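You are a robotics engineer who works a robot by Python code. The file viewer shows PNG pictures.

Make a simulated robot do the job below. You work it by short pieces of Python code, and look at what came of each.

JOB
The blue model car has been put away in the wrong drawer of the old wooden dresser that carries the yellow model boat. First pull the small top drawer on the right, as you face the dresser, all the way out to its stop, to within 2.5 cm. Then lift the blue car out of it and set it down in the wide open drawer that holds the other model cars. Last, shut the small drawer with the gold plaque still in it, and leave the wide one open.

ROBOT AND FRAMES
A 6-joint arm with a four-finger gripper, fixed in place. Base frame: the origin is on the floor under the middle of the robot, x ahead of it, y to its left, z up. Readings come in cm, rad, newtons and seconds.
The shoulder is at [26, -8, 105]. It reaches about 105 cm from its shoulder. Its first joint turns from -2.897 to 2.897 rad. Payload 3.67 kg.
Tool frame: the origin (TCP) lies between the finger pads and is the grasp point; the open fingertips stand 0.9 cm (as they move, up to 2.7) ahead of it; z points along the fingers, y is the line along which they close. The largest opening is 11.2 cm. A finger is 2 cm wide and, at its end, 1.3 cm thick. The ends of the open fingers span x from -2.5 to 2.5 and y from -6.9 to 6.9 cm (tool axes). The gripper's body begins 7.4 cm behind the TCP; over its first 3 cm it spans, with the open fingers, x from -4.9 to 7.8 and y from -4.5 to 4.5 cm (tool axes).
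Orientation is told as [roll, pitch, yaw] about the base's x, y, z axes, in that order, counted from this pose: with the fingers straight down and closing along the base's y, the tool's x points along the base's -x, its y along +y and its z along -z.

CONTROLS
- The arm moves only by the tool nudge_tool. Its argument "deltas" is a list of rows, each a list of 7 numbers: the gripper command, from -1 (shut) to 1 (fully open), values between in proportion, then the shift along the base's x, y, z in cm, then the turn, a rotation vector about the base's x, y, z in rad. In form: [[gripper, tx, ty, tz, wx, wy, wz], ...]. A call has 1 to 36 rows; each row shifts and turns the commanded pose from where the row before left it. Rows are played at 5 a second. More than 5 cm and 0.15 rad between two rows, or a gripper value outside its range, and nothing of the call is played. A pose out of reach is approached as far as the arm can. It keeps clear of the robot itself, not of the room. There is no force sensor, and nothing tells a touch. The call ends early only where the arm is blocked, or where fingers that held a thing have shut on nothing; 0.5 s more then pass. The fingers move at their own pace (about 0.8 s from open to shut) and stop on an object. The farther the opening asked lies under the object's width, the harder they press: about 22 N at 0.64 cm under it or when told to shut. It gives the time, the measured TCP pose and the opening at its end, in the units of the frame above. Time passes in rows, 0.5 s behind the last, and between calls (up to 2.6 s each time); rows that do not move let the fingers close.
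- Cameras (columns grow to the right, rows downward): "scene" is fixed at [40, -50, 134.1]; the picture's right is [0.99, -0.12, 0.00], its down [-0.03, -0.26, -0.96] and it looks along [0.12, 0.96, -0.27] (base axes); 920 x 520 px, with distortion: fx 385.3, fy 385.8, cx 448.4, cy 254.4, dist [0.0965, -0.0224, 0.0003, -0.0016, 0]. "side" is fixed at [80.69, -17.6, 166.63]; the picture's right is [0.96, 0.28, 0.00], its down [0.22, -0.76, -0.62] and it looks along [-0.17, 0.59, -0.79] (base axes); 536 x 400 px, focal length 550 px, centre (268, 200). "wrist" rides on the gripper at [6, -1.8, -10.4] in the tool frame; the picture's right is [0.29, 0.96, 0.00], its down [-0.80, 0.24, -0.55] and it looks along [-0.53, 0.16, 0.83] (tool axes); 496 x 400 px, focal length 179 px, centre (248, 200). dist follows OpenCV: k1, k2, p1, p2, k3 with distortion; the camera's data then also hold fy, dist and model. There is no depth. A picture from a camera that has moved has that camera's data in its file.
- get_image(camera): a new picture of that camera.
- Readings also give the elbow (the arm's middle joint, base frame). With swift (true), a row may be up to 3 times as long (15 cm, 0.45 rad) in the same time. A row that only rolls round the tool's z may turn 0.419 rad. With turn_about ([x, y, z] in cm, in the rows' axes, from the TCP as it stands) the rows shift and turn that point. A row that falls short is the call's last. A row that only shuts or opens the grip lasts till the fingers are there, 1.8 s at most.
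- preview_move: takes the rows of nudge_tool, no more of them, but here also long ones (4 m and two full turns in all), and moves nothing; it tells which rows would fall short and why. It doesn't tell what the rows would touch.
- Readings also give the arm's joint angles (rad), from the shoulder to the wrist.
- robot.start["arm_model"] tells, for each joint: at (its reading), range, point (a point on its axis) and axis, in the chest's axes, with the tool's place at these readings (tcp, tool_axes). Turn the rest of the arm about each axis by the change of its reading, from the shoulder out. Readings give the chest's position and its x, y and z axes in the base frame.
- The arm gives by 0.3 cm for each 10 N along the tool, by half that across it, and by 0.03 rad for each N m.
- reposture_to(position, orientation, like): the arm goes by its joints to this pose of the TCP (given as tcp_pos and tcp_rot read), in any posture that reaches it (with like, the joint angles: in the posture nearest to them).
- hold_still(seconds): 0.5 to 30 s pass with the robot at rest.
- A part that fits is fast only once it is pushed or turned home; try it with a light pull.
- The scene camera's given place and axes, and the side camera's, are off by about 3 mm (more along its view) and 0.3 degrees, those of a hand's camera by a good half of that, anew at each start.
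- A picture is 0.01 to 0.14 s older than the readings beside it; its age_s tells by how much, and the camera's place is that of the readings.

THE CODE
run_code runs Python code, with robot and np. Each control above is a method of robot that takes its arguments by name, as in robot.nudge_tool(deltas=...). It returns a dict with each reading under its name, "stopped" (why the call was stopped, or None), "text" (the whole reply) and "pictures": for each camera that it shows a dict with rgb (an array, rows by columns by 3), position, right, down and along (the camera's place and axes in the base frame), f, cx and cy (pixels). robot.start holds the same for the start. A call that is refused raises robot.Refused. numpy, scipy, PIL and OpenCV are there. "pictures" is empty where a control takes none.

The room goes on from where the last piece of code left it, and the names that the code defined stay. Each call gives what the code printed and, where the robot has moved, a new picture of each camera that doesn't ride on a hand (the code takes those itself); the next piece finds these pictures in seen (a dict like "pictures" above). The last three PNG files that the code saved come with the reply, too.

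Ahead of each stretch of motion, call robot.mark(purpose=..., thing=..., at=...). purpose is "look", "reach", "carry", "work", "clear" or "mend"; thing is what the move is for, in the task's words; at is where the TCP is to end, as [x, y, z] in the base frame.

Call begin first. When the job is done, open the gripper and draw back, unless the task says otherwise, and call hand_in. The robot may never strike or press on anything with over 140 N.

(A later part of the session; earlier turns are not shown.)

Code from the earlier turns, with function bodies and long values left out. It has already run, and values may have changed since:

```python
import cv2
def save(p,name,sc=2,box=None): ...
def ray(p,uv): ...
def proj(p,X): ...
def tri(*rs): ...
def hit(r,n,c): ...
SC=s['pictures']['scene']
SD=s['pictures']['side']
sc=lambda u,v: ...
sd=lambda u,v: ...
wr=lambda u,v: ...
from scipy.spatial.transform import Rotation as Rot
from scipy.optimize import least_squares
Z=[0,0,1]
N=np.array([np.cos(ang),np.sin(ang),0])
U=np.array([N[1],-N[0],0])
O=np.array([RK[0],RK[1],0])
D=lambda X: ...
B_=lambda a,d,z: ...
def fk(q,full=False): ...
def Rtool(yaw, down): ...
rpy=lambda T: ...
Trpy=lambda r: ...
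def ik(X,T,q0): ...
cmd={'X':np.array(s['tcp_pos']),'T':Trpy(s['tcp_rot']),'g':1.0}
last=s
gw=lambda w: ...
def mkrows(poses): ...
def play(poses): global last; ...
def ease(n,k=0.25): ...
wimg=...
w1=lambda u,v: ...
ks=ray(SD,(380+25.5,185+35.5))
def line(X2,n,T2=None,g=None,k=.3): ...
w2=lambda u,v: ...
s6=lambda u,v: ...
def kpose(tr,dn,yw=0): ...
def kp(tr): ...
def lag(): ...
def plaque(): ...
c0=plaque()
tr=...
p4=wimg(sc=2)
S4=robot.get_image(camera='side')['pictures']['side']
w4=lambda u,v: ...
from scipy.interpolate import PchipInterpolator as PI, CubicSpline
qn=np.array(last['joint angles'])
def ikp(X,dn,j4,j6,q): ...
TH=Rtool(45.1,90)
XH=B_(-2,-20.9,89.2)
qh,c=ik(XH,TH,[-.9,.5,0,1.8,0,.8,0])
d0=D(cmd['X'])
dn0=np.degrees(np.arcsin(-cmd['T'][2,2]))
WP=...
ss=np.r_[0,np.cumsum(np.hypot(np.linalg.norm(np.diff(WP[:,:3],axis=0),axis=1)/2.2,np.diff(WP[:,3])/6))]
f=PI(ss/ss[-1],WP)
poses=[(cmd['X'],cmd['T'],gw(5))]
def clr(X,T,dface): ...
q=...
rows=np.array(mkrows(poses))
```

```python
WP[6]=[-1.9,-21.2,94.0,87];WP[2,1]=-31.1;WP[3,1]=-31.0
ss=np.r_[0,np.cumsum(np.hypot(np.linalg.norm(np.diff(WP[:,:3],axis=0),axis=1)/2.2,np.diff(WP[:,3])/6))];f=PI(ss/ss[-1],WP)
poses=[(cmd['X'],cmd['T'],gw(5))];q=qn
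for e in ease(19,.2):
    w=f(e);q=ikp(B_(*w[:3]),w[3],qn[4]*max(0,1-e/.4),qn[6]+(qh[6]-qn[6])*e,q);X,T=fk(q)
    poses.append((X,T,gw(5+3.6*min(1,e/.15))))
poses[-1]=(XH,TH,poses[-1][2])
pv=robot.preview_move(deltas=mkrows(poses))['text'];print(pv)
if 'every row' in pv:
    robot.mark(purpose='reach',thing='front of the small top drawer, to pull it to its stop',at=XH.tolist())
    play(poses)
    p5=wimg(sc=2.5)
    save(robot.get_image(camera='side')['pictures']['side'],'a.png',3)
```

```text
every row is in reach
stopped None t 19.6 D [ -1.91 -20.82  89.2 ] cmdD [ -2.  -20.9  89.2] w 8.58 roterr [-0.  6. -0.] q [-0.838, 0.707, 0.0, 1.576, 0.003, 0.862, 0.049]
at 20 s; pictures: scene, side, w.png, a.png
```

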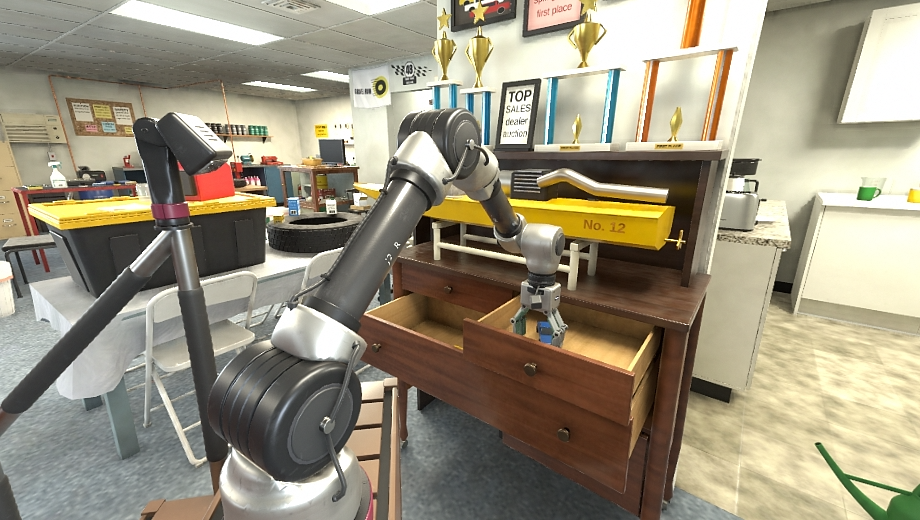

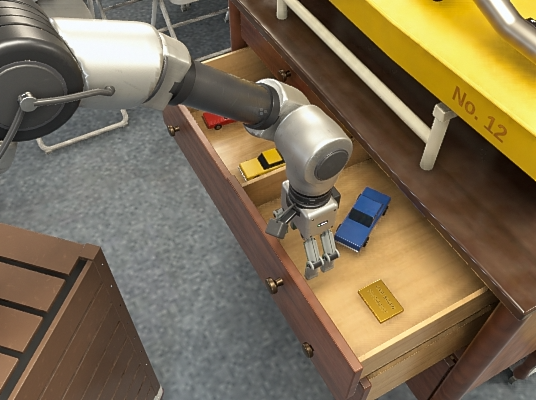

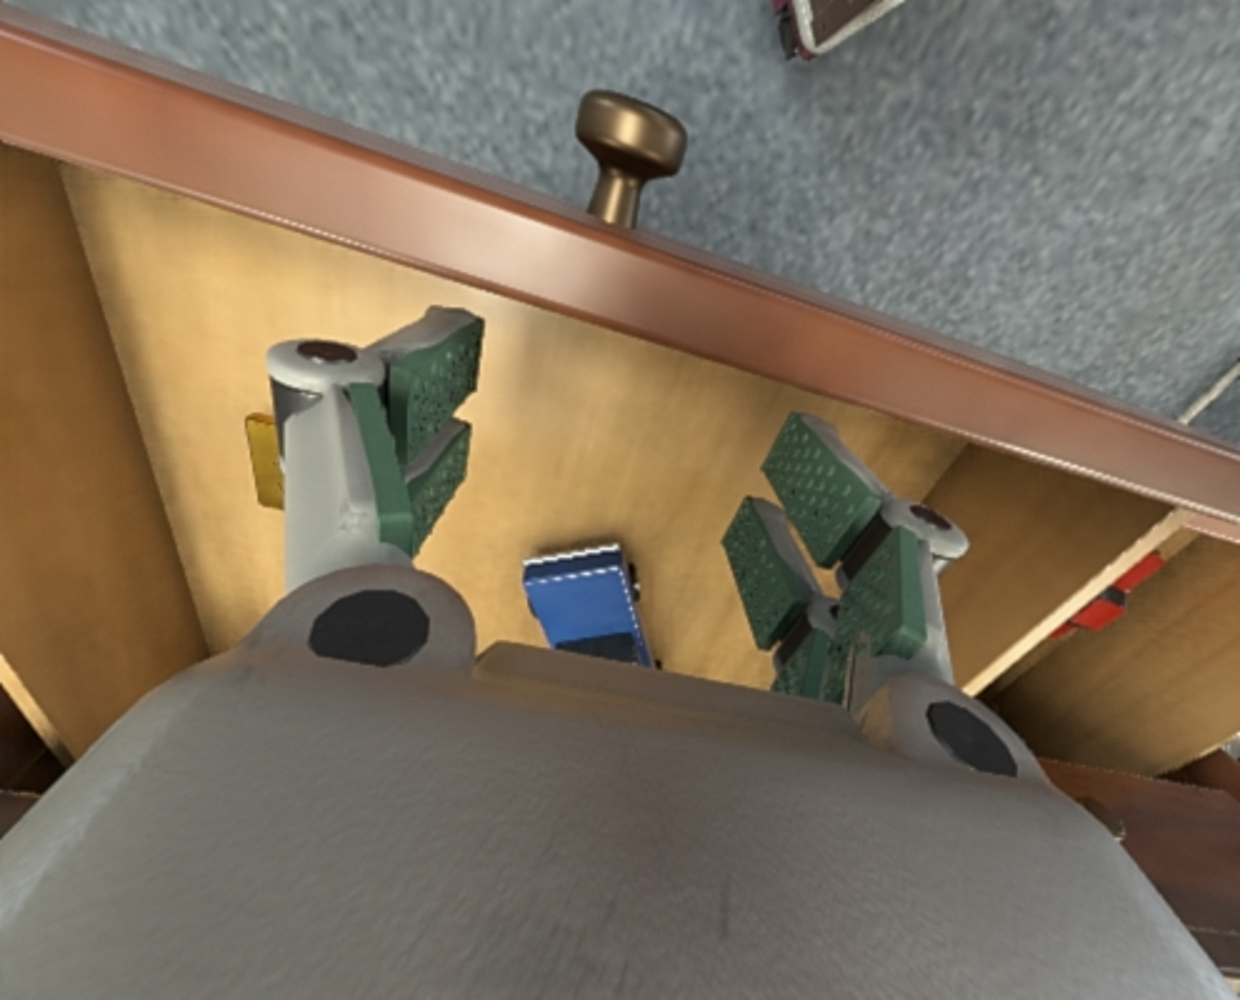

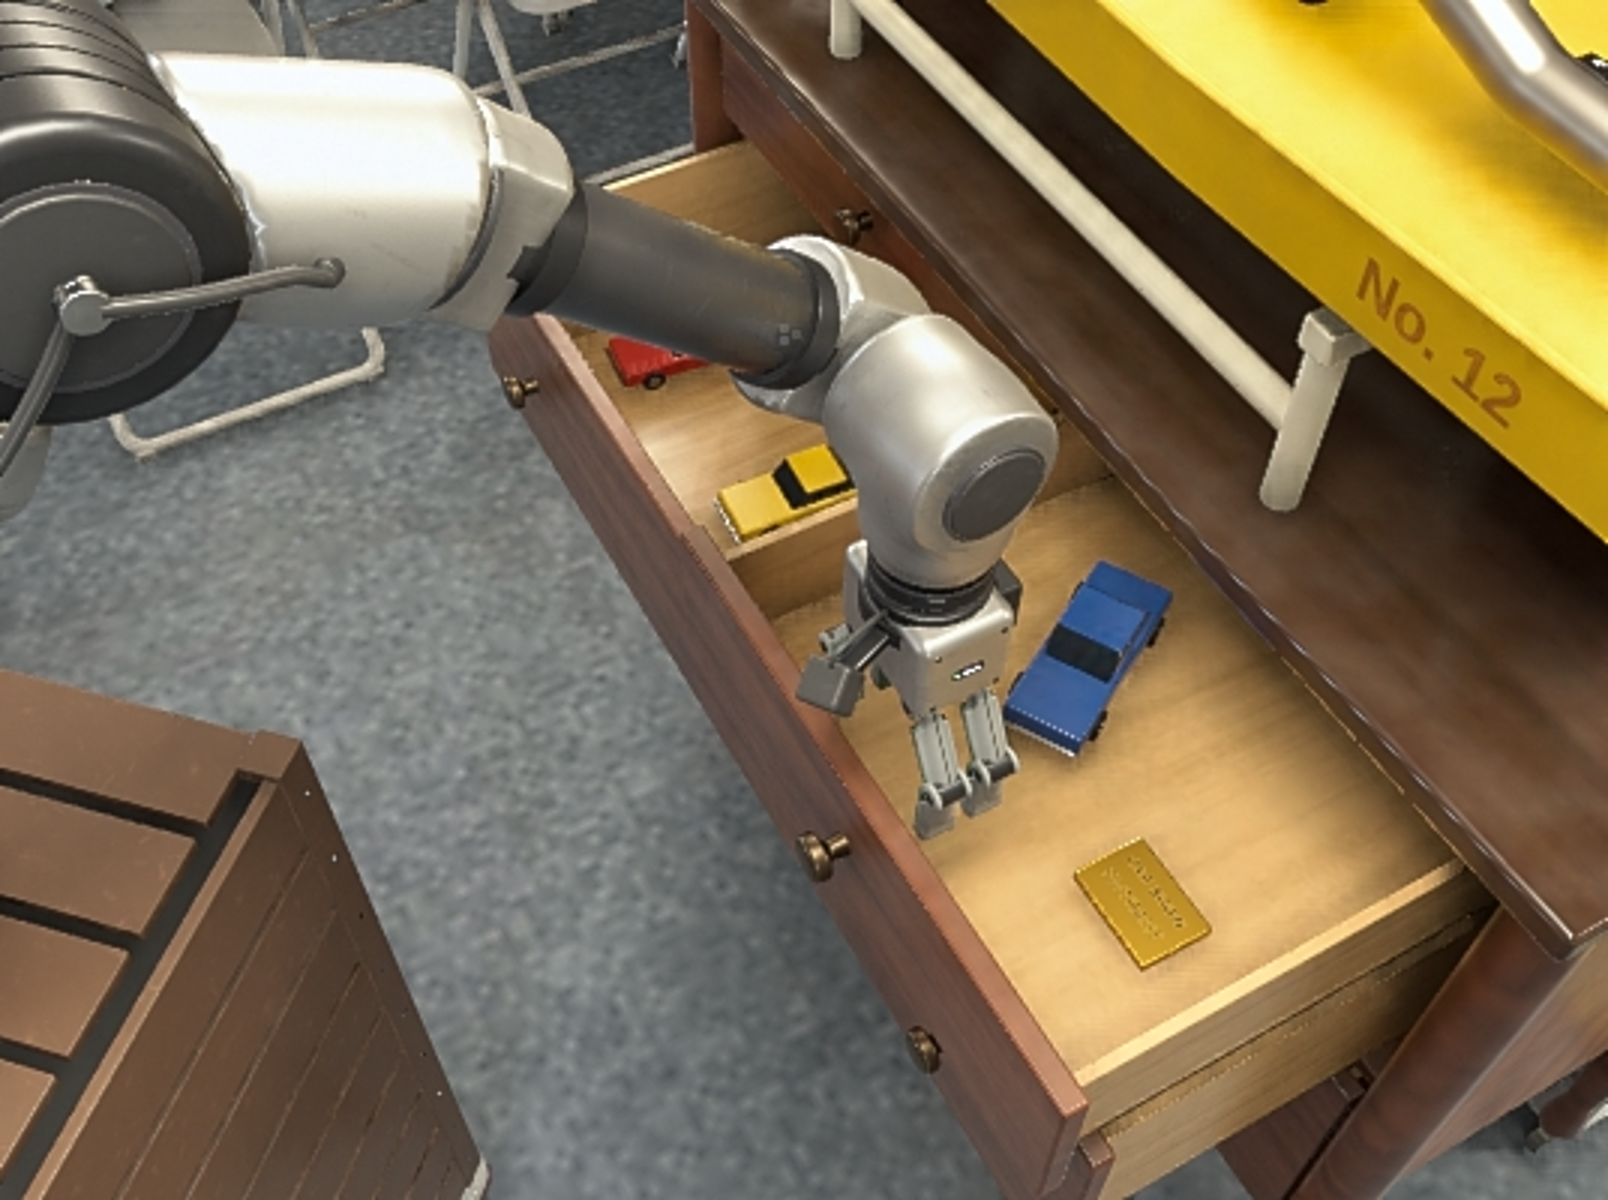

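```python
w5=lambda u,v:ray(p5,(u/2.5,v/2.5))
ins=[D(hit(w5(*uv),Z,89.6)) for uv in [(460,286),(830,400)]];print(ins)
def plq():
    im=robot.get_image(camera='side')['pictures']['side']['rgb'].astype(float)
    sat=1-im[...,2]/np.maximum(im[...,0],1);m=(sat>.72)&(im[...,1]>.65*im[...,0])&(im[...,0]>90)
    m[:270]=0;m[:,:325]=0;m[:,415:]=0;m[345:]=0
    n,l,st,ce=cv2.connectedComponentsWithStats(m.astype(np.uint8));i=1+st[1:,4].argmax()
    return D(hit(ray(SD,ce[i]),Z,80.3))[1]
pl0=plq();print(pl0,plq(),plq())
dc=np.mean([i[1] for i in ins])+2.55;print('contact at',dc)
robot.mark(purpose='work',thing='small top drawer on the right, out to its stop',at=B_(-2,dc-.5,89.2).tolist())
play(line(B_(-2,dc-.5,89.2),3));print('lag',lag(),'moved',pl0-plq())
p6=wimg(sc=2)
```

```text
[array([  2.52, -24.62,  89.6 ]), array([ -5.98, -24.6 ,  89.6 ])]
-12.139079902666001 -12.144544152962444 -12.152218976997798
contact at -22.05778114627662
stopped None t 20.4 D [ -1.99 -22.18  89.18] cmdD [ -2.   -22.56  89.2 ] w 8.58 roterr [4. 1. 1.] q [-0.84, 0.677, 0.0, 1.632, 0.003, 0.826, 0.051]
lag 0.3755698465632622 moved 0.0669690226799613
at 20 s; pictures: scene, side, w.png
```

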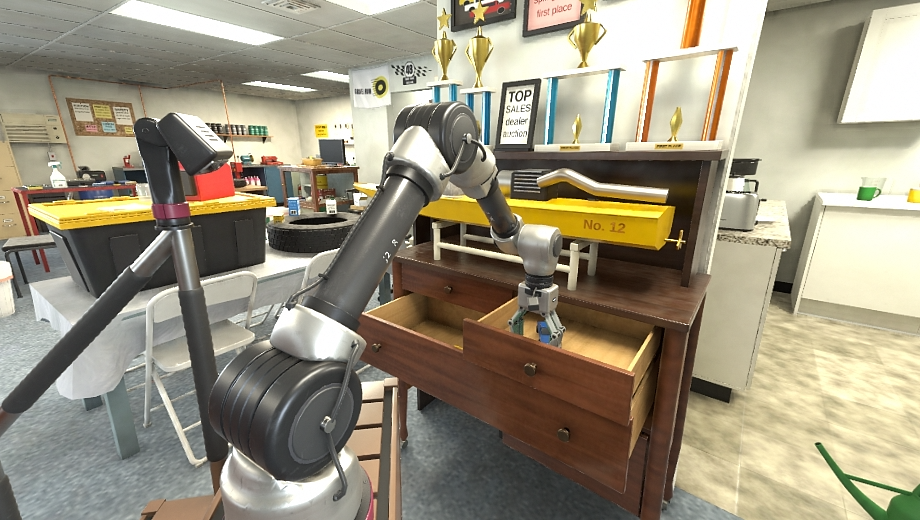

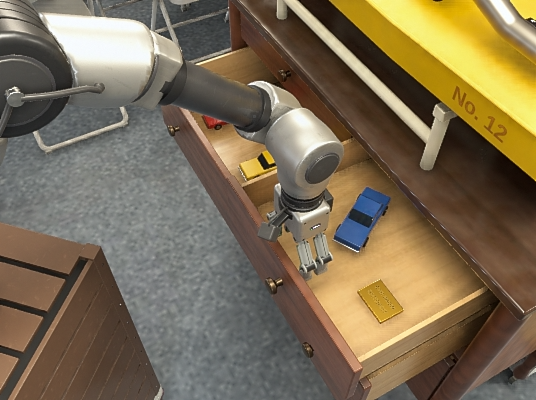

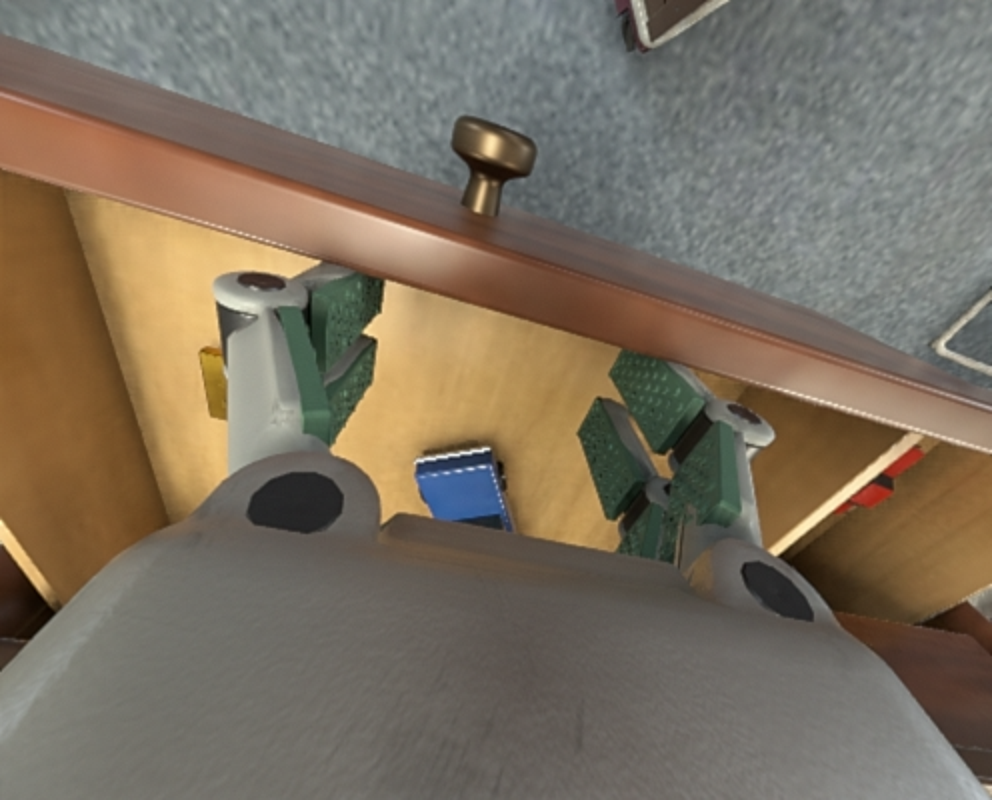

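```python
play([(B_(-2,dc-.85,89.2),TH,cmd['g'])]);print('lag',lag(),'moved',pl0-plq())
p6=wimg(sc=2);print(D(p6['position']),D(p5['position']))
SC2=robot.get_image(camera='scene')['pictures']['scene'];save(SC2,'a.png',5,(450,270,690,400))
save(S4,'b.png',10,(320,175,410,265))
```

```text
stopped None t 20.9 D [ -1.99 -22.18  89.19] cmdD [ -2.   -22.91  89.2 ] w 8.58 roterr [6. 0. 1.] q [-0.84, 0.675, 0.0, 1.637, 0.003, 0.82, 0.051]
lag 0.7255698465632595 moved 0.07922676010371887
[ -0.13 -28.12  99.63] [ -0.15 -26.86  99.59]
at 21 s; pictures: scene, side, w.png, a.png, b.png
```

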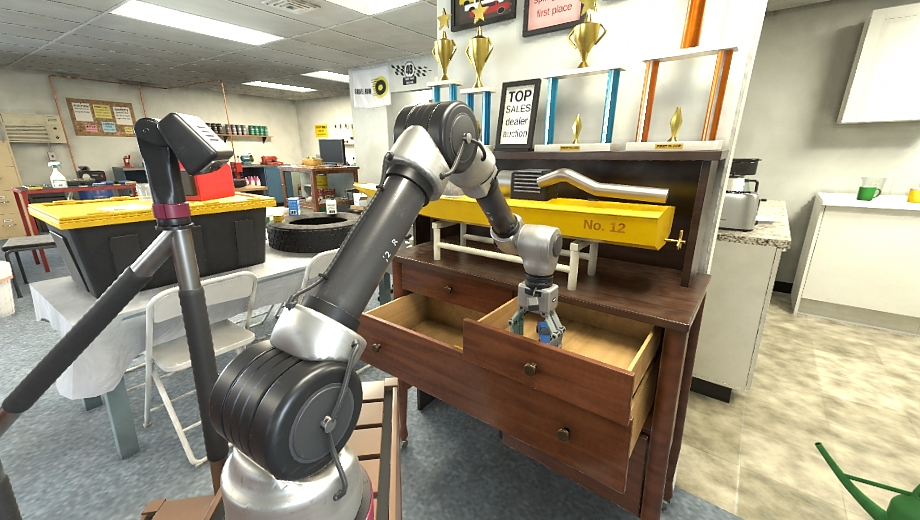

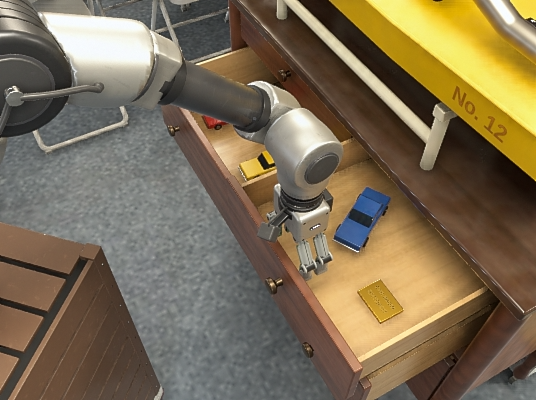

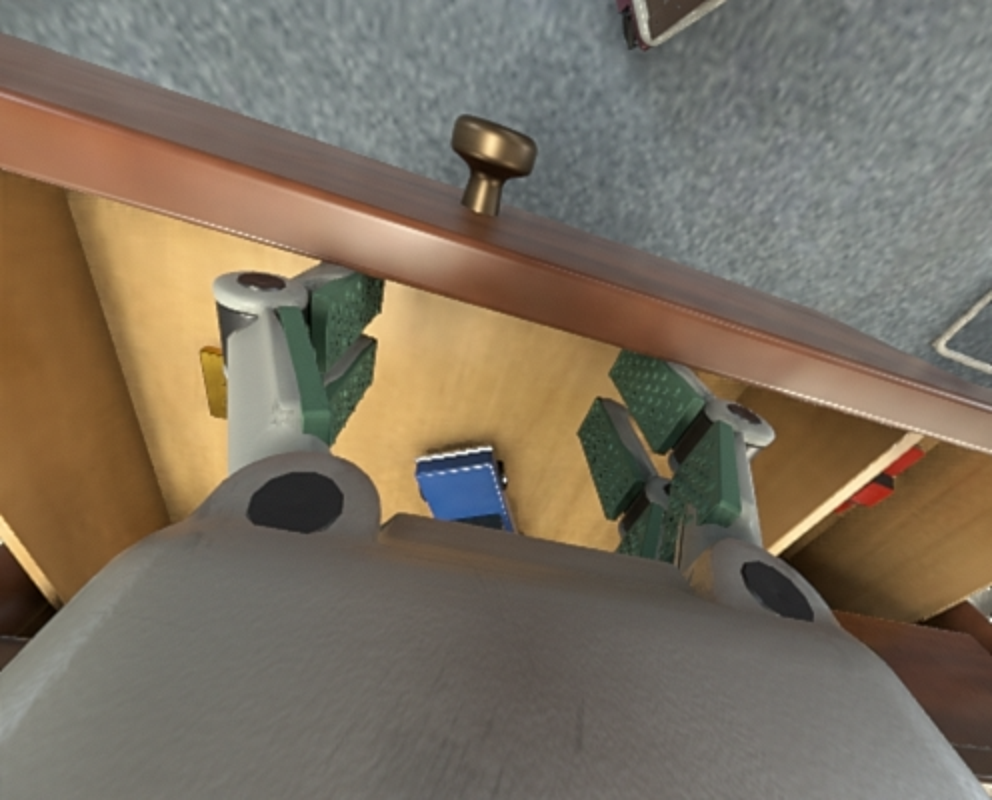

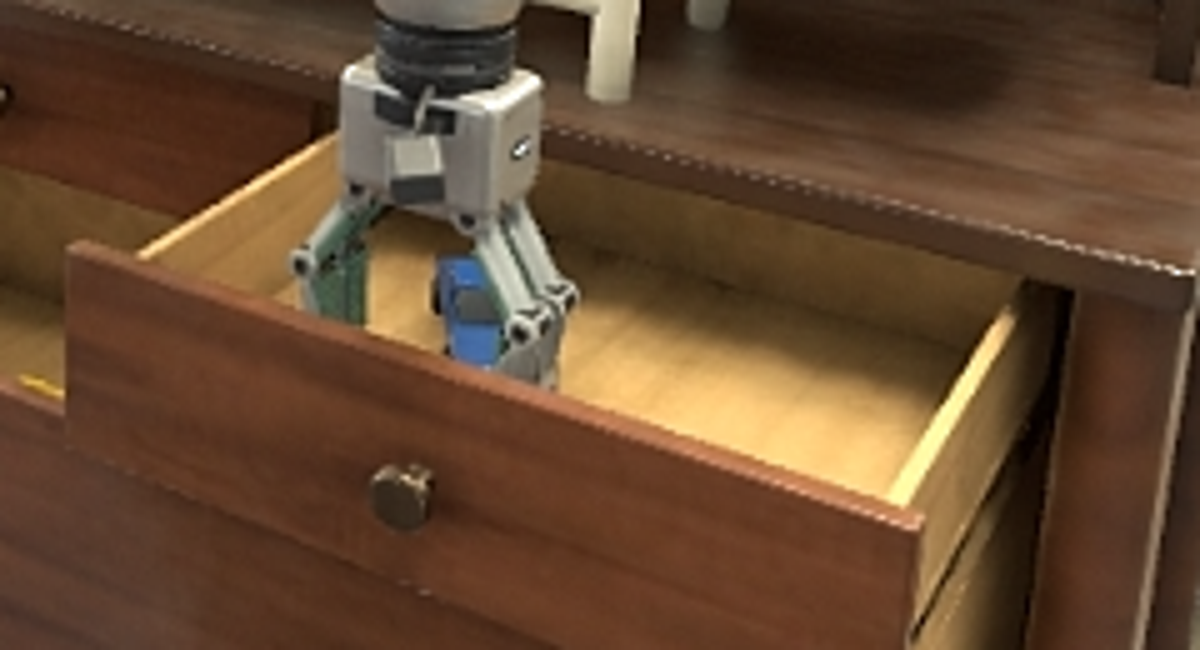

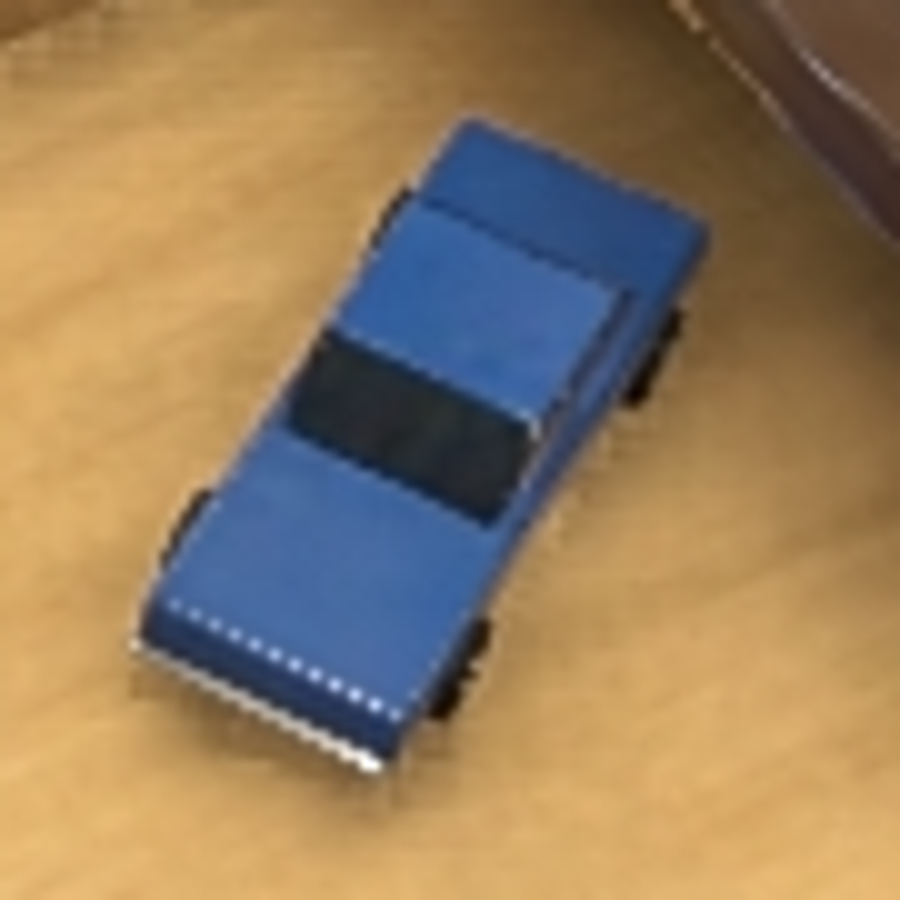

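```python
s10=lambda u,v:ray(SD,(320+u/10,175+v/10))
for n,a,b in [('bumpR',(524,562),(378,768)),('bumpL',(620,545),(135,643)),('bonR',(526,583),(405,718)),('bonL',(624,564),(155,595)),('wsR',(553,641),(490,525)),('wsL',(632,632),(287,427))]:
    X,e=tri(w5(*a),s10(*b));print(n,D(X),e)
for a,b in [((246,417),(1143,967)),((260,505),(1210,930))]:
    X,e=tri(w5(*a),sd(*b));print('plq',D(X),e)
print('floor edge',[D(hit(w5(*uv),U,O@U+a)) for uv,a in [((100,300),17.8),((200,620),17.8),((945,470),-18.3)]])
for z in (82,82.5):
    print(z,[D(hit(s10(*uv),Z,z)) for uv in [(155,595),(405,718),(710,225),(468,112)]])
print('roof',[D(hit(s10(*uv),Z,84)) for uv in [(333,325),(535,420),(615,290),(420,200)]])
save(SC2,'a.png',3,(340,140,720,330))
save(SD,'b.png',8,(180,80,320,200))
```

```text
bumpR [  0.13 -10.74  82.12] [0.03, 0.03]
bumpL [ -4.34 -13.09  82.01] [0.05, 0.05]
bonR [ -0.22 -10.02  82.8 ] [0.01, 0.01]
bonL [ -4.73 -12.45  82.62] [0.05, 0.05]
wsR [-2.5  -6.63 83.45] [0.17, 0.17]
wsL [-6.39 -8.48 83.29] [0.05, 0.05]
plq [ 13.17 -14.86  81.25] [0.02, 0.02]
plq [ 13.16 -10.18  81.35] [0.06, 0.06]
floor edge [array([ 17.8 , -18.37,  81.15]), array([17.8 , -0.07, 81.22]), array([-18.3 , -21.06,  80.83])]
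82 [array([ -5.11, -12.13,  82.  ]), array([-0.61, -9.61, 82.  ]), array([-7.24,  2.24, 82.  ]), array([-11.9 ,  -0.26,  82.  ])]
82.5 [array([ -4.85, -12.36,  82.5 ]), array([-0.37, -9.86, 82.5 ]), array([-6.96,  1.92, 82.5 ]), array([-11.59,  -0.56,  82.5 ])]
roof [array([-7.62, -6.72, 84.  ]), array([-3.95, -4.68, 84.  ]), array([-5.73, -1.55, 84.  ]), array([-9.32, -3.54, 84.  ])]
at 21 s; pictures: a.png, b.png
```

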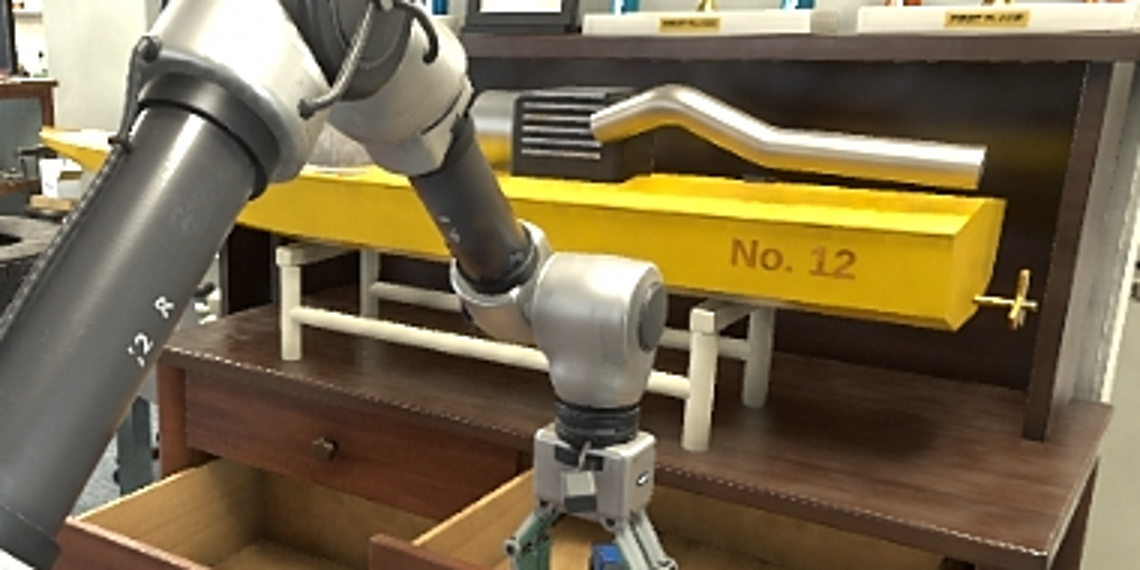

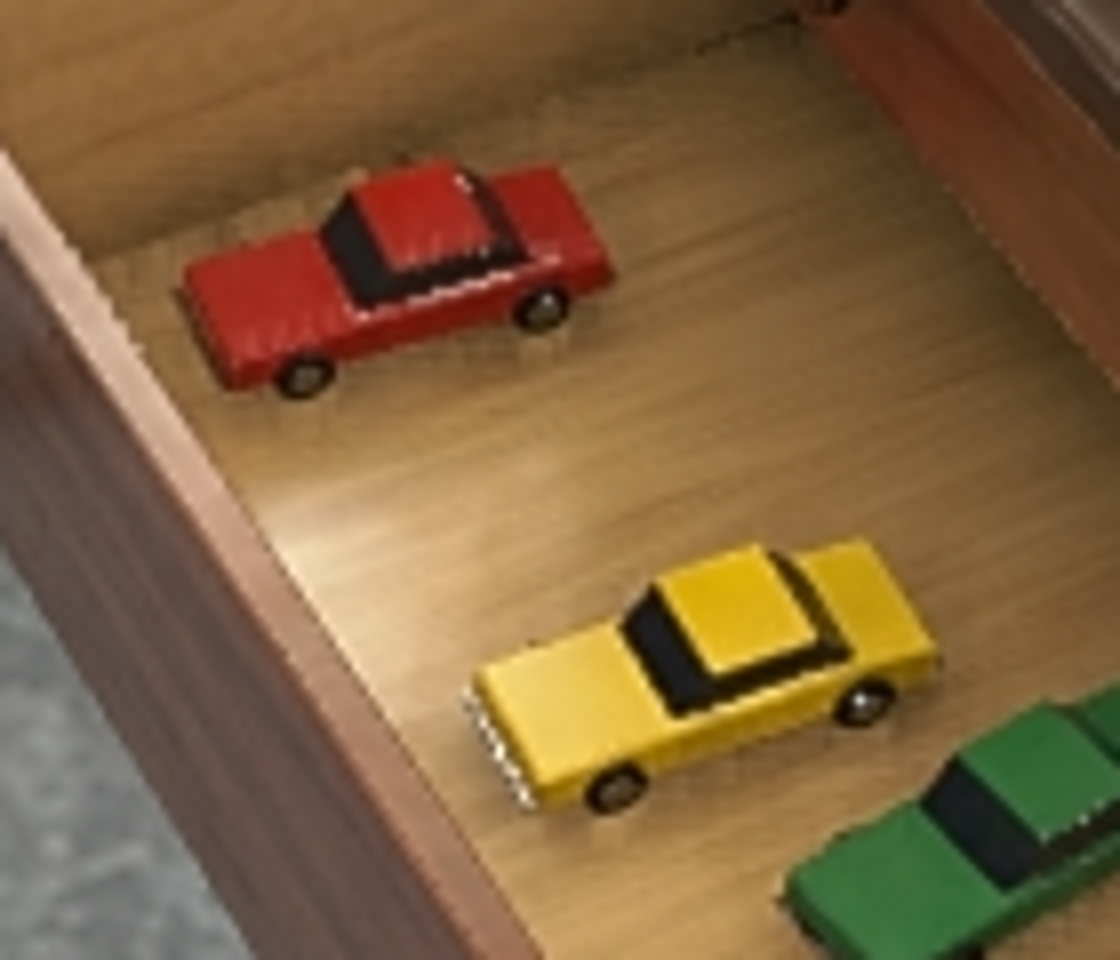

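```python
for n,a,b in [('otrunk1',(825,42),(1199,711)),('otrunk2',(893,90),(1168,667)),('oroof1',(870,35),(1159,712)),('oroof2',(940,78),(1128,672)),('wtr1',(1061,75),(1074,628)),('wtr2',(1135,118),(1044,588))]:
    X,e=tri(w1(*a),sd(*b));print(n,D(X),e)
s8=lambda u,v:ray(SD,(180+u/8,80+v/8))
print('red',[D(hit(s8(*uv),Z,64.2)) for uv in [(186,265),(236,365),(607,255),(555,165)]])
print('yellow',[D(hit(s8(*uv),Z,64.2)) for uv in [(477,665),(545,782),(932,645),(865,538)]])
# lines along U: intersect two view planes
def lineU(r1,r2):
    out=[]
    for o,d in (r1,r2):out.append((D(o)[1:],np.array([d@N,d[2]])))
    t=np.linalg.solve(np.c_[out[0][1],-out[1][1]],out[1][0]-out[0][0]);return out[0][0]+t[0]*out[0][1]
sc3=lambda u,v:ray(SC,(340+u/3,140+v/3))
print('boat gunwale',lineU(sc3(700,210),sd(1400,195)),'chine',lineU(sc3(740,300),sd(1400,365)))
print('top edge',[D(hit(sd(*uv),Z,93.3)) for uv in [(1572,940),(1235,590),(1110,455),(780,80)]])
print('top edge wrist',lineU(w1(560,580),sd(1235,590)),lineU(w1(560,555),sd(1225,600)))
print('wheels',[D(hit(s10(*uv),Z,81.95)) for uv in [(465,672),(660,358)]])
for z in (83.0,83.3):print([D(hit(s10(*uv),Z,z)) for uv in [(710,225),(468,112)]])
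```

```text
otrunk1 [-7.1   9.02 62.7 ] [0.55, 0.55]
otrunk2 [-11.76   9.49  62.91] [0.28, 0.28]
oroof1 [-7.91  5.49 64.37] [0.36, 0.36]
oroof2 [-12.06   5.6   64.59] [0.24, 0.24]
wtr1 [-18.99   6.11  61.71] [0.42, 0.42]
wtr2 [-23.51   5.88  62.29] [0.1, 0.1]
red [array([-65.11, -13.45,  64.2 ]), array([-59.94, -14.01,  64.2 ]), array([-58.69,  -0.76,  64.2 ]), array([-63.53,  -0.22,  64.2 ])]
yellow [array([-44.22, -13.07,  64.2 ]), array([-38.95, -13.42,  64.2 ]), array([-38.1 ,  -0.19,  64.2 ]), array([-43.1 ,   0.28,  64.2 ])]
boat gunwale [  3.82 117.2 ] chine [  3.59 109.3 ]
top edge [array([25.83, -0.88, 93.3 ]), array([ 0.58, -1.7 , 93.3 ]), array([-11.42,  -1.83,  93.3 ]), array([-54.87,  -1.17,  93.3 ])]
top edge wrist [-0.85 92.04] [-1.05 90.88]
wheels [array([-0.93, -8.04, 81.95]), array([-5.09, -0.55, 81.95])]
[array([-6.69,  1.61, 83.  ]), array([-11.29,  -0.86,  83.  ])]
[array([-6.52,  1.42, 83.3 ]), array([-11.1 ,  -1.04,  83.3 ])]
at 21 s; pictures: none, as the robot has not moved
```

```python
TC=Rtool(74.2,73);XC=B_(-5.6,-5.65,82.05)-2.5*TC[:,2];print(D(XC))
def spline(pts,n,T2=None,g=None,rot=(0,1),gr=(0,1),k=.25):
    pts=np.array([cmd['X'],*pts]);ss=np.r_[0,np.cumsum(np.linalg.norm(np.diff(pts,axis=0),axis=1))];f=PI(ss/ss[-1],pts)
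    T,g0=cmd['T'],cmd['g'];T2=T if T2 is None else T2;g=g0 if g is None else g;w=Rot.from_matrix(T2@T.T).as_rotvec()
    u=lambda e,r:float(np.clip((e-r[0])/(r[1]-r[0]),0,1));sm=lambda x:x*x*(3-2*x)*.5+.5*x
    return [(f(e),Rot.from_rotvec(w*sm(u(e,rot))).as_matrix()@T,g0+(g-g0)*u(e,gr)) for e in ease(n,k)]
poses=spline([B_(-2.3,-19.5,89.2),XC-3.8*TC[:,2]-1.2*N+.5*U,XC-1.8*TC[:,2],XC],13,TC,rot=(.06,.75),k=.3)
for X,T,g in poses:
    print(D(X),max(D(X+T@np.array([x,y,z]))[1] for x,y,z in [(-4.9,-2.5,-7.4),(-3.4,-4.5,-7.4),(-2.9,-6.8,-2.5)]).round(1))
pv=robot.preview_move(deltas=mkrows(poses))['text'];print(pv)
if 'every row' in pv:
    robot.mark(purpose='reach',thing='blue model car',at=XC.tolist())
    play(poses)
    p7=wimg(sc=2.5)
    save(robot.get_image(camera='scene')['pictures']['scene'],'a.png',6,(470,260,630,380))
```

```text
[-5.25 -6.29 84.44]
[ -2.02 -22.63  89.2 ] -17.7
[ -2.08 -21.82  89.2 ] -16.9
[ -2.19 -20.47  89.2 ] -15.6
[ -2.41 -18.59  89.19] -13.9
[ -2.67 -16.38  89.12] -11.9
[ -2.96 -14.15  88.98] -9.9
[ -3.3  -11.99  88.75] -7.3
[ -3.72 -10.01  88.44] -5.1
[-4.26 -8.33 88.03] -3.2
[-4.85 -7.03 86.7 ] -1.9
[-5.12 -6.51 85.52] -1.4
[-5.22 -6.32 84.72] -1.2
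[-5.25 -6.29 84.44] -1.2
every row is in reach
stopped None t 23.7 D [-5.11 -6.35 84.46] cmdD [-5.25 -6.29 84.44] w 8.58 roterr [-4.  2.  0.] q [-0.829, 0.972, 0.0, 1.178, 0.194, 0.735, -0.592]
at 24 s; pictures: scene, side, w.png, a.png
```

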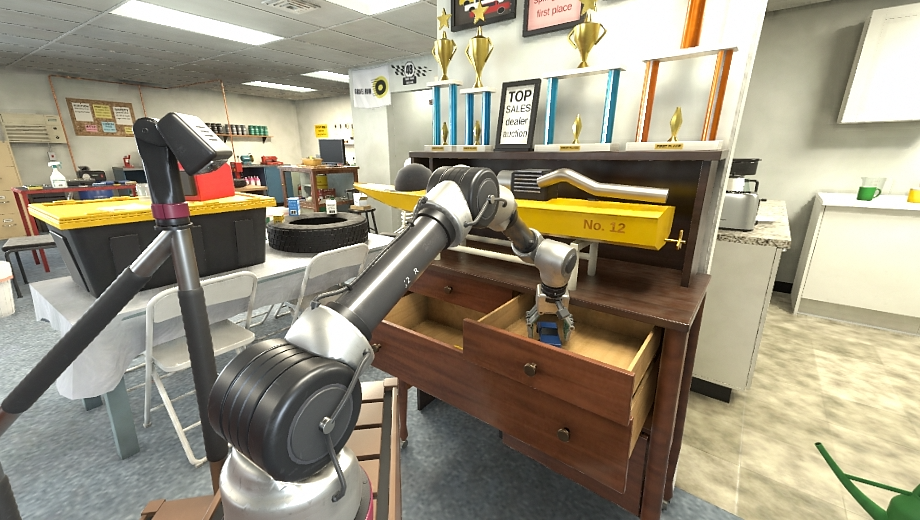

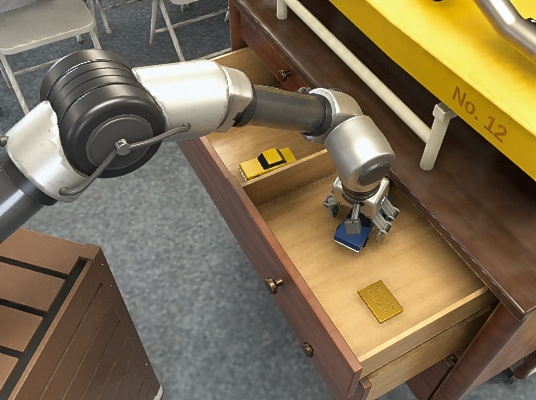

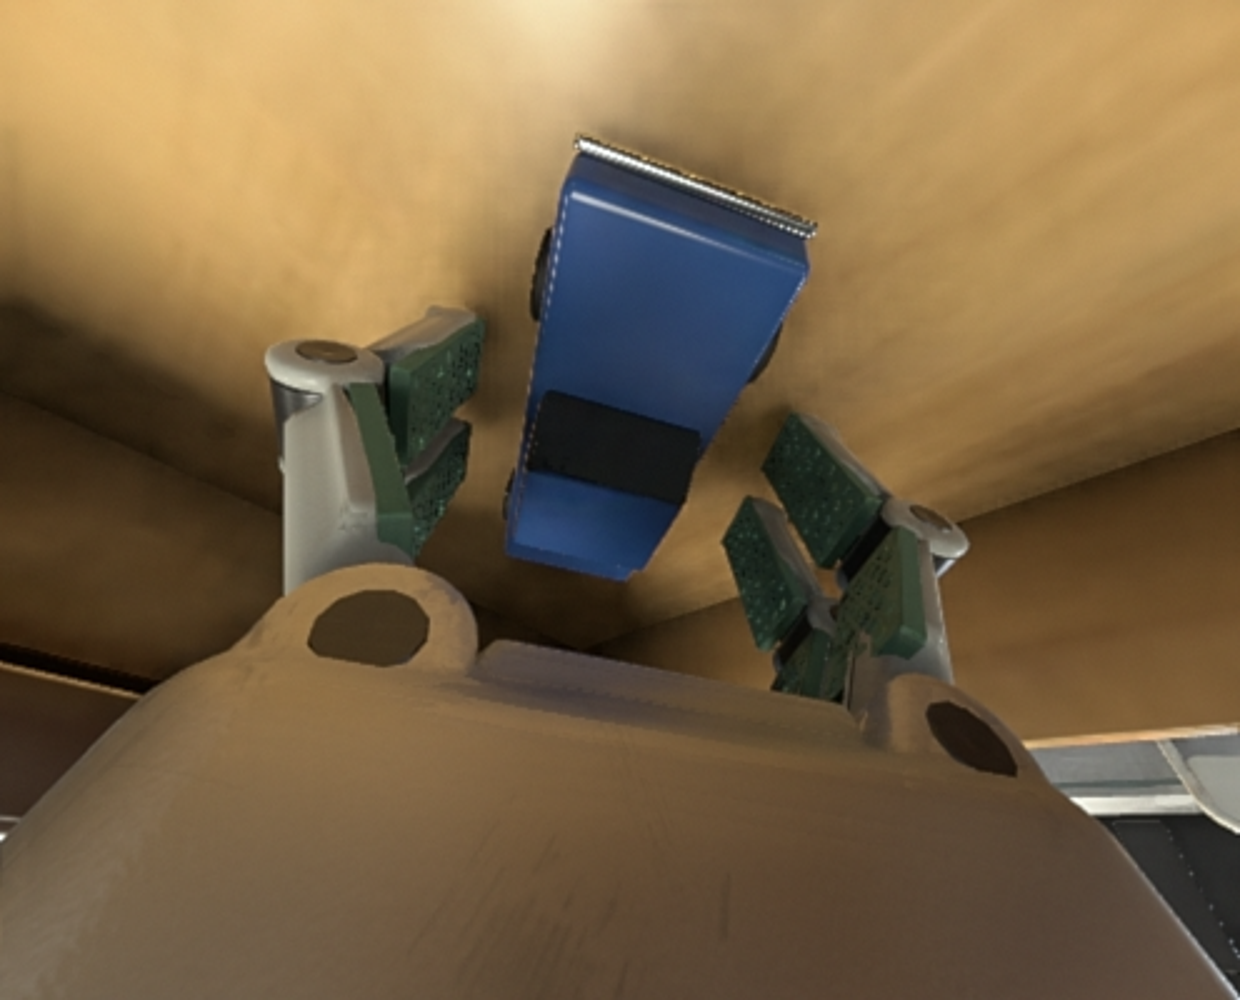

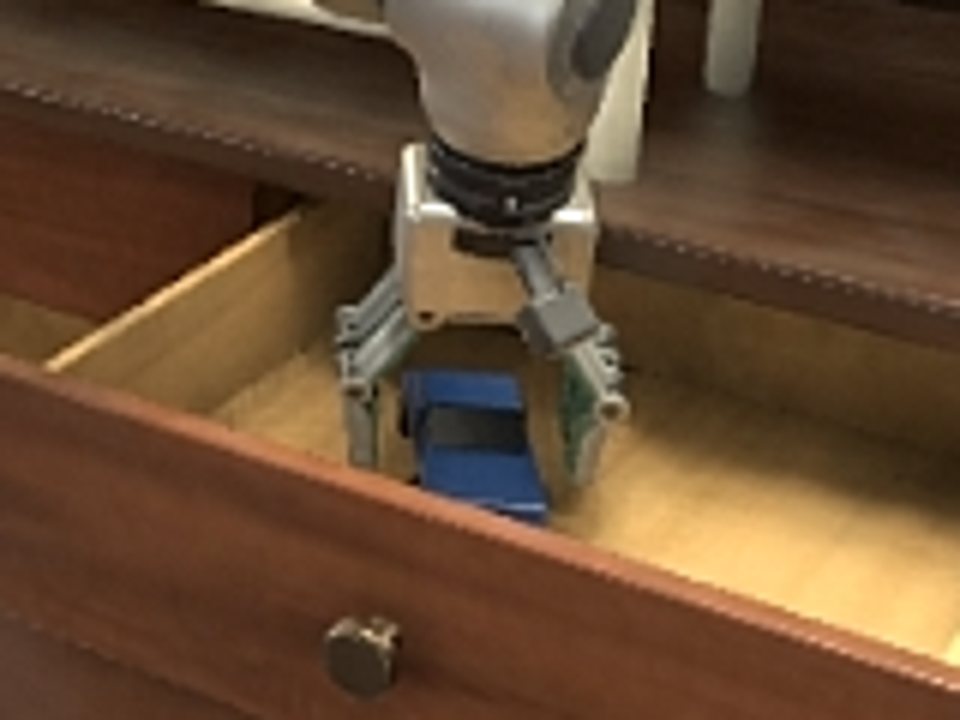

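```python
print('red',[D(hit(s8(*uv),Z,62.6)) for uv in [(186,265),(236,365),(607,255),(555,165)]])
print('yellow',[D(hit(s8(*uv),Z,62.6)) for uv in [(477,665),(545,782),(932,645),(865,538)]])
print(D(np.array([26,-8,105.])))
for a,d in [(-52,-6.5),(-51,-10),(-51,-12.5)]:
  for yw in (45,60,75):
    for dn in (80,73,65,55,45):
        T=Rtool(yw,dn);X=B_(a,d,61.7)-2.5*T[:,2]
        q,c=ik(X,T,[-1.4,1.4,0,.6,0,.5,0])
        print(a,d,yw,dn,q,round(np.sqrt(2*c),1),'cam',D(X+T@np.array([8.6,-2,-11.5])),'wrist',D(X-23.65*T[:,2]))
```

```text
red [array([-66.75, -12.86,  62.6 ]), array([-61.5 , -13.43,  62.6 ]), array([-60.23,   0.02,  62.6 ]), array([-65.15,   0.58,  62.6 ])]
yellow [array([-45.54, -12.47,  62.6 ]), array([-40.18, -12.84,  62.6 ]), array([-39.31,   0.61,  62.6 ]), array([-44.39,   1.09,  62.6 ])]
[ -5.83 -82.9  105.  ]
-52 -6.5 45 80 [-1.45  1.69  0.    0.23 -0.14  0.99  0.72] 5.1 cam [-50.04 -17.41  73.99] wrist [-52.02 -11.04  87.45]
-52 -6.5 45 73 [-1.47  1.7   0.    0.25 -0.24  0.91  0.79] 3.2 cam [-50.04 -18.82  72.57] wrist [-52.03 -14.15  86.71]
-52 -6.5 45 65 [-1.49  1.72  0.    0.28 -0.38  0.82  0.91] 1.1 cam [-50.05 -20.22  70.75] wrist [-52.04 -17.55  85.4 ]
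-52 -6.5 45 55 [-1.49  1.57  0.    0.73 -0.86  0.52  1.4 ] 0.0 cam [-50.05 -21.58  68.24] wrist [-52.05 -21.5   83.12]
-52 -6.5 45 45 [-1.46  1.51  0.    0.98 -1.59  0.46  2.11] 0.0 cam [-50.06 -22.49  65.52] wrist [-52.06 -24.99  80.19]
-52 -6.5 60 80 [-1.44  1.69  0.    0.22 -0.09  0.98  0.43] 4.8 cam [-47.28 -16.53  73.99] wrist [-50.84 -10.89  87.45]
-52 -6.5 60 73 [-1.45  1.7   0.    0.23 -0.15  0.89  0.47] 2.6 cam [-46.92 -17.9   72.57] wrist [-50.05 -13.89  86.71]
-52 -6.5 60 65 [-1.46  1.72  0.    0.25 -0.24  0.78  0.55] 0.1 cam [-46.56 -19.25  70.75] wrist [-49.18 -17.18  85.4 ]
-52 -6.5 60 55 [-1.44  1.48  0.    0.93 -0.98  0.27  1.29] 0.0 cam [-46.22 -20.56  68.24] wrist [-48.17 -21.    83.12]
-52 -6.5 60 45 [-1.35  1.45  0.    1.09 -2.23  0.27  2.46] 0.0 cam [-45.98 -21.44  65.52] wrist [-47.28 -24.38  80.19]
-52 -6.5 75 80 [-1.42  1.69  0.    0.21 -0.04  0.98  0.13] 4.7 cam [-44.85 -14.97  73.99] wrist [-49.74 -10.44  87.45]
-52 -6.5 75 73 [-1.42  1.7   0.    0.21 -0.05  0.89  0.14] 2.4 cam [-44.14 -16.19  72.57] wrist [-48.2  -13.13  86.71]
-52 -6.5 75 65 [-1.42  1.66  0.    0.35 -0.08  0.7   0.16] 0.0 cam [-43.45 -17.4   70.75] wrist [-46.51 -16.09  85.4 ]
-52 -6.5 75 55 [-1.42  1.48  0.    0.86 -0.34  0.2   0.43] 0.0 cam [-42.77 -18.59  68.24] wrist [-44.55 -19.52  83.12]
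-52 -6.5 75 45 [-1.41  1.45  0.    0.92  0.46 -0.05 -0.39] 1.8 cam [-42.32 -19.37  65.52] wrist [-42.81 -22.55  80.19]
-51 -10 45 80 [-1.46  1.69  0.    0.23 -0.13  1.04  0.73] 2.4 cam [-49.04 -20.91  73.99] wrist [-51.02 -14.54  87.45]
-51 -10 45 73 [-1.48  1.7   0.    0.24 -0.23  0.97  0.8 ] 0.4 cam [-49.04 -22.32  72.57] wrist [-51.03 -17.65  86.71]
-51 -10 45 65 [-1.5   1.51  0.    0.75 -0.51  0.61  1.09] 0.0 cam [-49.05 -23.72  70.75] wrist [-51.04 -21.05  85.4 ]
-51 -10 45 55 [-1.48  1.43  0.    1.08 -1.22  0.4   1.79] 0.0 cam [-49.05 -25.08  68.24] wrist [-51.05 -25.    83.12]
-51 -10 45 45 [-1.46  1.42  0.    1.19 -1.84  0.47  2.38] 0.0 cam [-49.06 -25.99  65.52] wrist [-51.06 -28.49  80.19]
-51 -10 60 80 [-1.45  1.69  0.    0.22 -0.08  1.03  0.44] 2.0 cam [-46.28 -20.03  73.99] wrist [-49.84 -14.39  87.45]
-51 -10 60 73 [-1.46  1.62  0.    0.4  -0.16  0.85  0.5 ] 0.0 cam [-45.92 -21.4   72.57] wrist [-49.05 -17.39  86.71]
-51 -10 60 65 [-1.47  1.46  0.    0.85 -0.4   0.46  0.75] 0.0 cam [-45.56 -22.75  70.75] wrist [-48.18 -20.68  85.4 ]
-51 -10 60 55 [-1.39  1.38  0.    1.21 -1.69  0.2   1.98] 0.0 cam [-45.22 -24.06  68.24] wrist [-47.17 -24.5   83.12]
-51 -10 60 45 [-1.35  1.38  0.    1.25 -2.44  0.33  2.68] 0.0 cam [-44.98 -24.94  65.52] wrist [-46.28 -27.88  80.19]
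-51 -10 75 80 [-1.43  1.69  0.    0.21 -0.03  1.03  0.14] 1.9 cam [-43.85 -18.47  73.99] wrist [-48.74 -13.94  87.45]
-51 -10 75 73 [-1.44  1.6   0.    0.45 -0.05  0.8   0.16] 0.0 cam [-43.14 -19.69  72.57] wrist [-47.2  -16.63  86.71]
-51 -10 75 65 [-1.44  1.45  0.    0.83 -0.13  0.43  0.24] 0.0 cam [-42.45 -20.9   70.75] wrist [-45.51 -19.59  85.4 ]
-51 -10 75 55 [-1.42  1.39  0.    1.11 -0.64  0.07  0.73] 1.1 cam [-41.77 -22.09  68.24] wrist [-43.55 -23.02  83.12]
-51 -10 75 45 [-1.33  1.39  0.    0.96  1.81 -0.01 -1.8 ] 0.0 cam [-41.32 -22.87  65.52] wrist [-41.81 -26.05  80.19]
-51 -12.5 45 80 [-1.48  1.69  0.    0.22 -0.13  1.08  0.74] 0.7 cam [-49.04 -23.41  73.99] wrist [-51.02 -17.04  87.45]
-51 -12.5 45 73 [-1.5   1.53  0.    0.64 -0.28  0.77  0.89] 0.0 cam [-49.04 -24.82  72.57] wrist [-51.03 -20.15  86.71]
-51 -12.5 45 65 [-1.52  1.43  0.    0.95 -0.61  0.51  1.23] 0.0 cam [-49.05 -26.22  70.75] wrist [-51.04 -23.55  85.4 ]
-51 -12.5 45 55 [-1.49  1.37  0.    1.21 -1.4   0.39  2.  ] 0.0 cam [-49.05 -27.58  68.24] wrist [-51.05 -27.5   83.12]
-51 -12.5 45 45 [-1.47  1.38  0.    1.29 -1.93  0.5   2.5 ] 0.0 cam [-49.06 -28.49  65.52] wrist [-51.06 -30.99  80.19]
-51 -12.5 60 80 [-1.46  1.7   0.    0.22 -0.08  1.07  0.45] 0.3 cam [-46.28 -22.53  73.99] wrist [-49.84 -16.89  87.45]
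-51 -12.5 60 73 [-1.48  1.48  0.    0.72 -0.2   0.68  0.57] 0.0 cam [-45.92 -23.9   72.57] wrist [-49.05 -19.89  86.71]
-51 -12.5 60 65 [-1.49  1.39  0.    1.03 -0.52  0.37  0.9 ] 0.0 cam [-45.56 -25.25  70.75] wrist [-48.18 -23.18  85.4 ]
-51 -12.5 60 55 [-1.39  1.33  0.    1.3  -1.96  0.21  2.25] 0.0 cam [-45.22 -26.56  68.24] wrist [-47.17 -27.    83.12]
-51 -12.5 60 45 [-1.44  1.37  0.    1.01  1.63 -0.27 -1.35] 0.0 cam [-44.98 -27.44  65.52] wrist [-46.28 -30.38  80.19]
-51 -12.5 75 80 [-1.45  1.7   0.    0.21 -0.03  1.06  0.15] 0.2 cam [-43.85 -20.97  73.99] wrist [-48.74 -16.44  87.45]
-51 -12.5 75 73 [-1.46  1.47  0.    0.73 -0.07  0.65  0.2 ] 0.0 cam [-43.14 -22.19  72.57] wrist [-47.2  -19.13  86.71]
-51 -12.5 75 65 [-1.46  1.38  0.    1.   -0.19  0.34  0.32] 0.0 cam [-42.45 -23.4   70.75] wrist [-45.51 -22.09  85.4 ]
-51 -12.5 75 55 [-1.44  1.35  0.    1.17 -0.42  0.05  0.52] 2.0 cam [-41.77 -24.59  68.24] wrist [-43.55 -25.52  83.12]
-51 -12.5 75 45 [-1.45  1.35  0.    1.13  0.71 -0.16 -0.6 ] 0.0 cam [-41.32 -25.37  65.52] wrist [-41.81 -28.55  80.19]
at 24 s; pictures: none, as the robot has not moved
```

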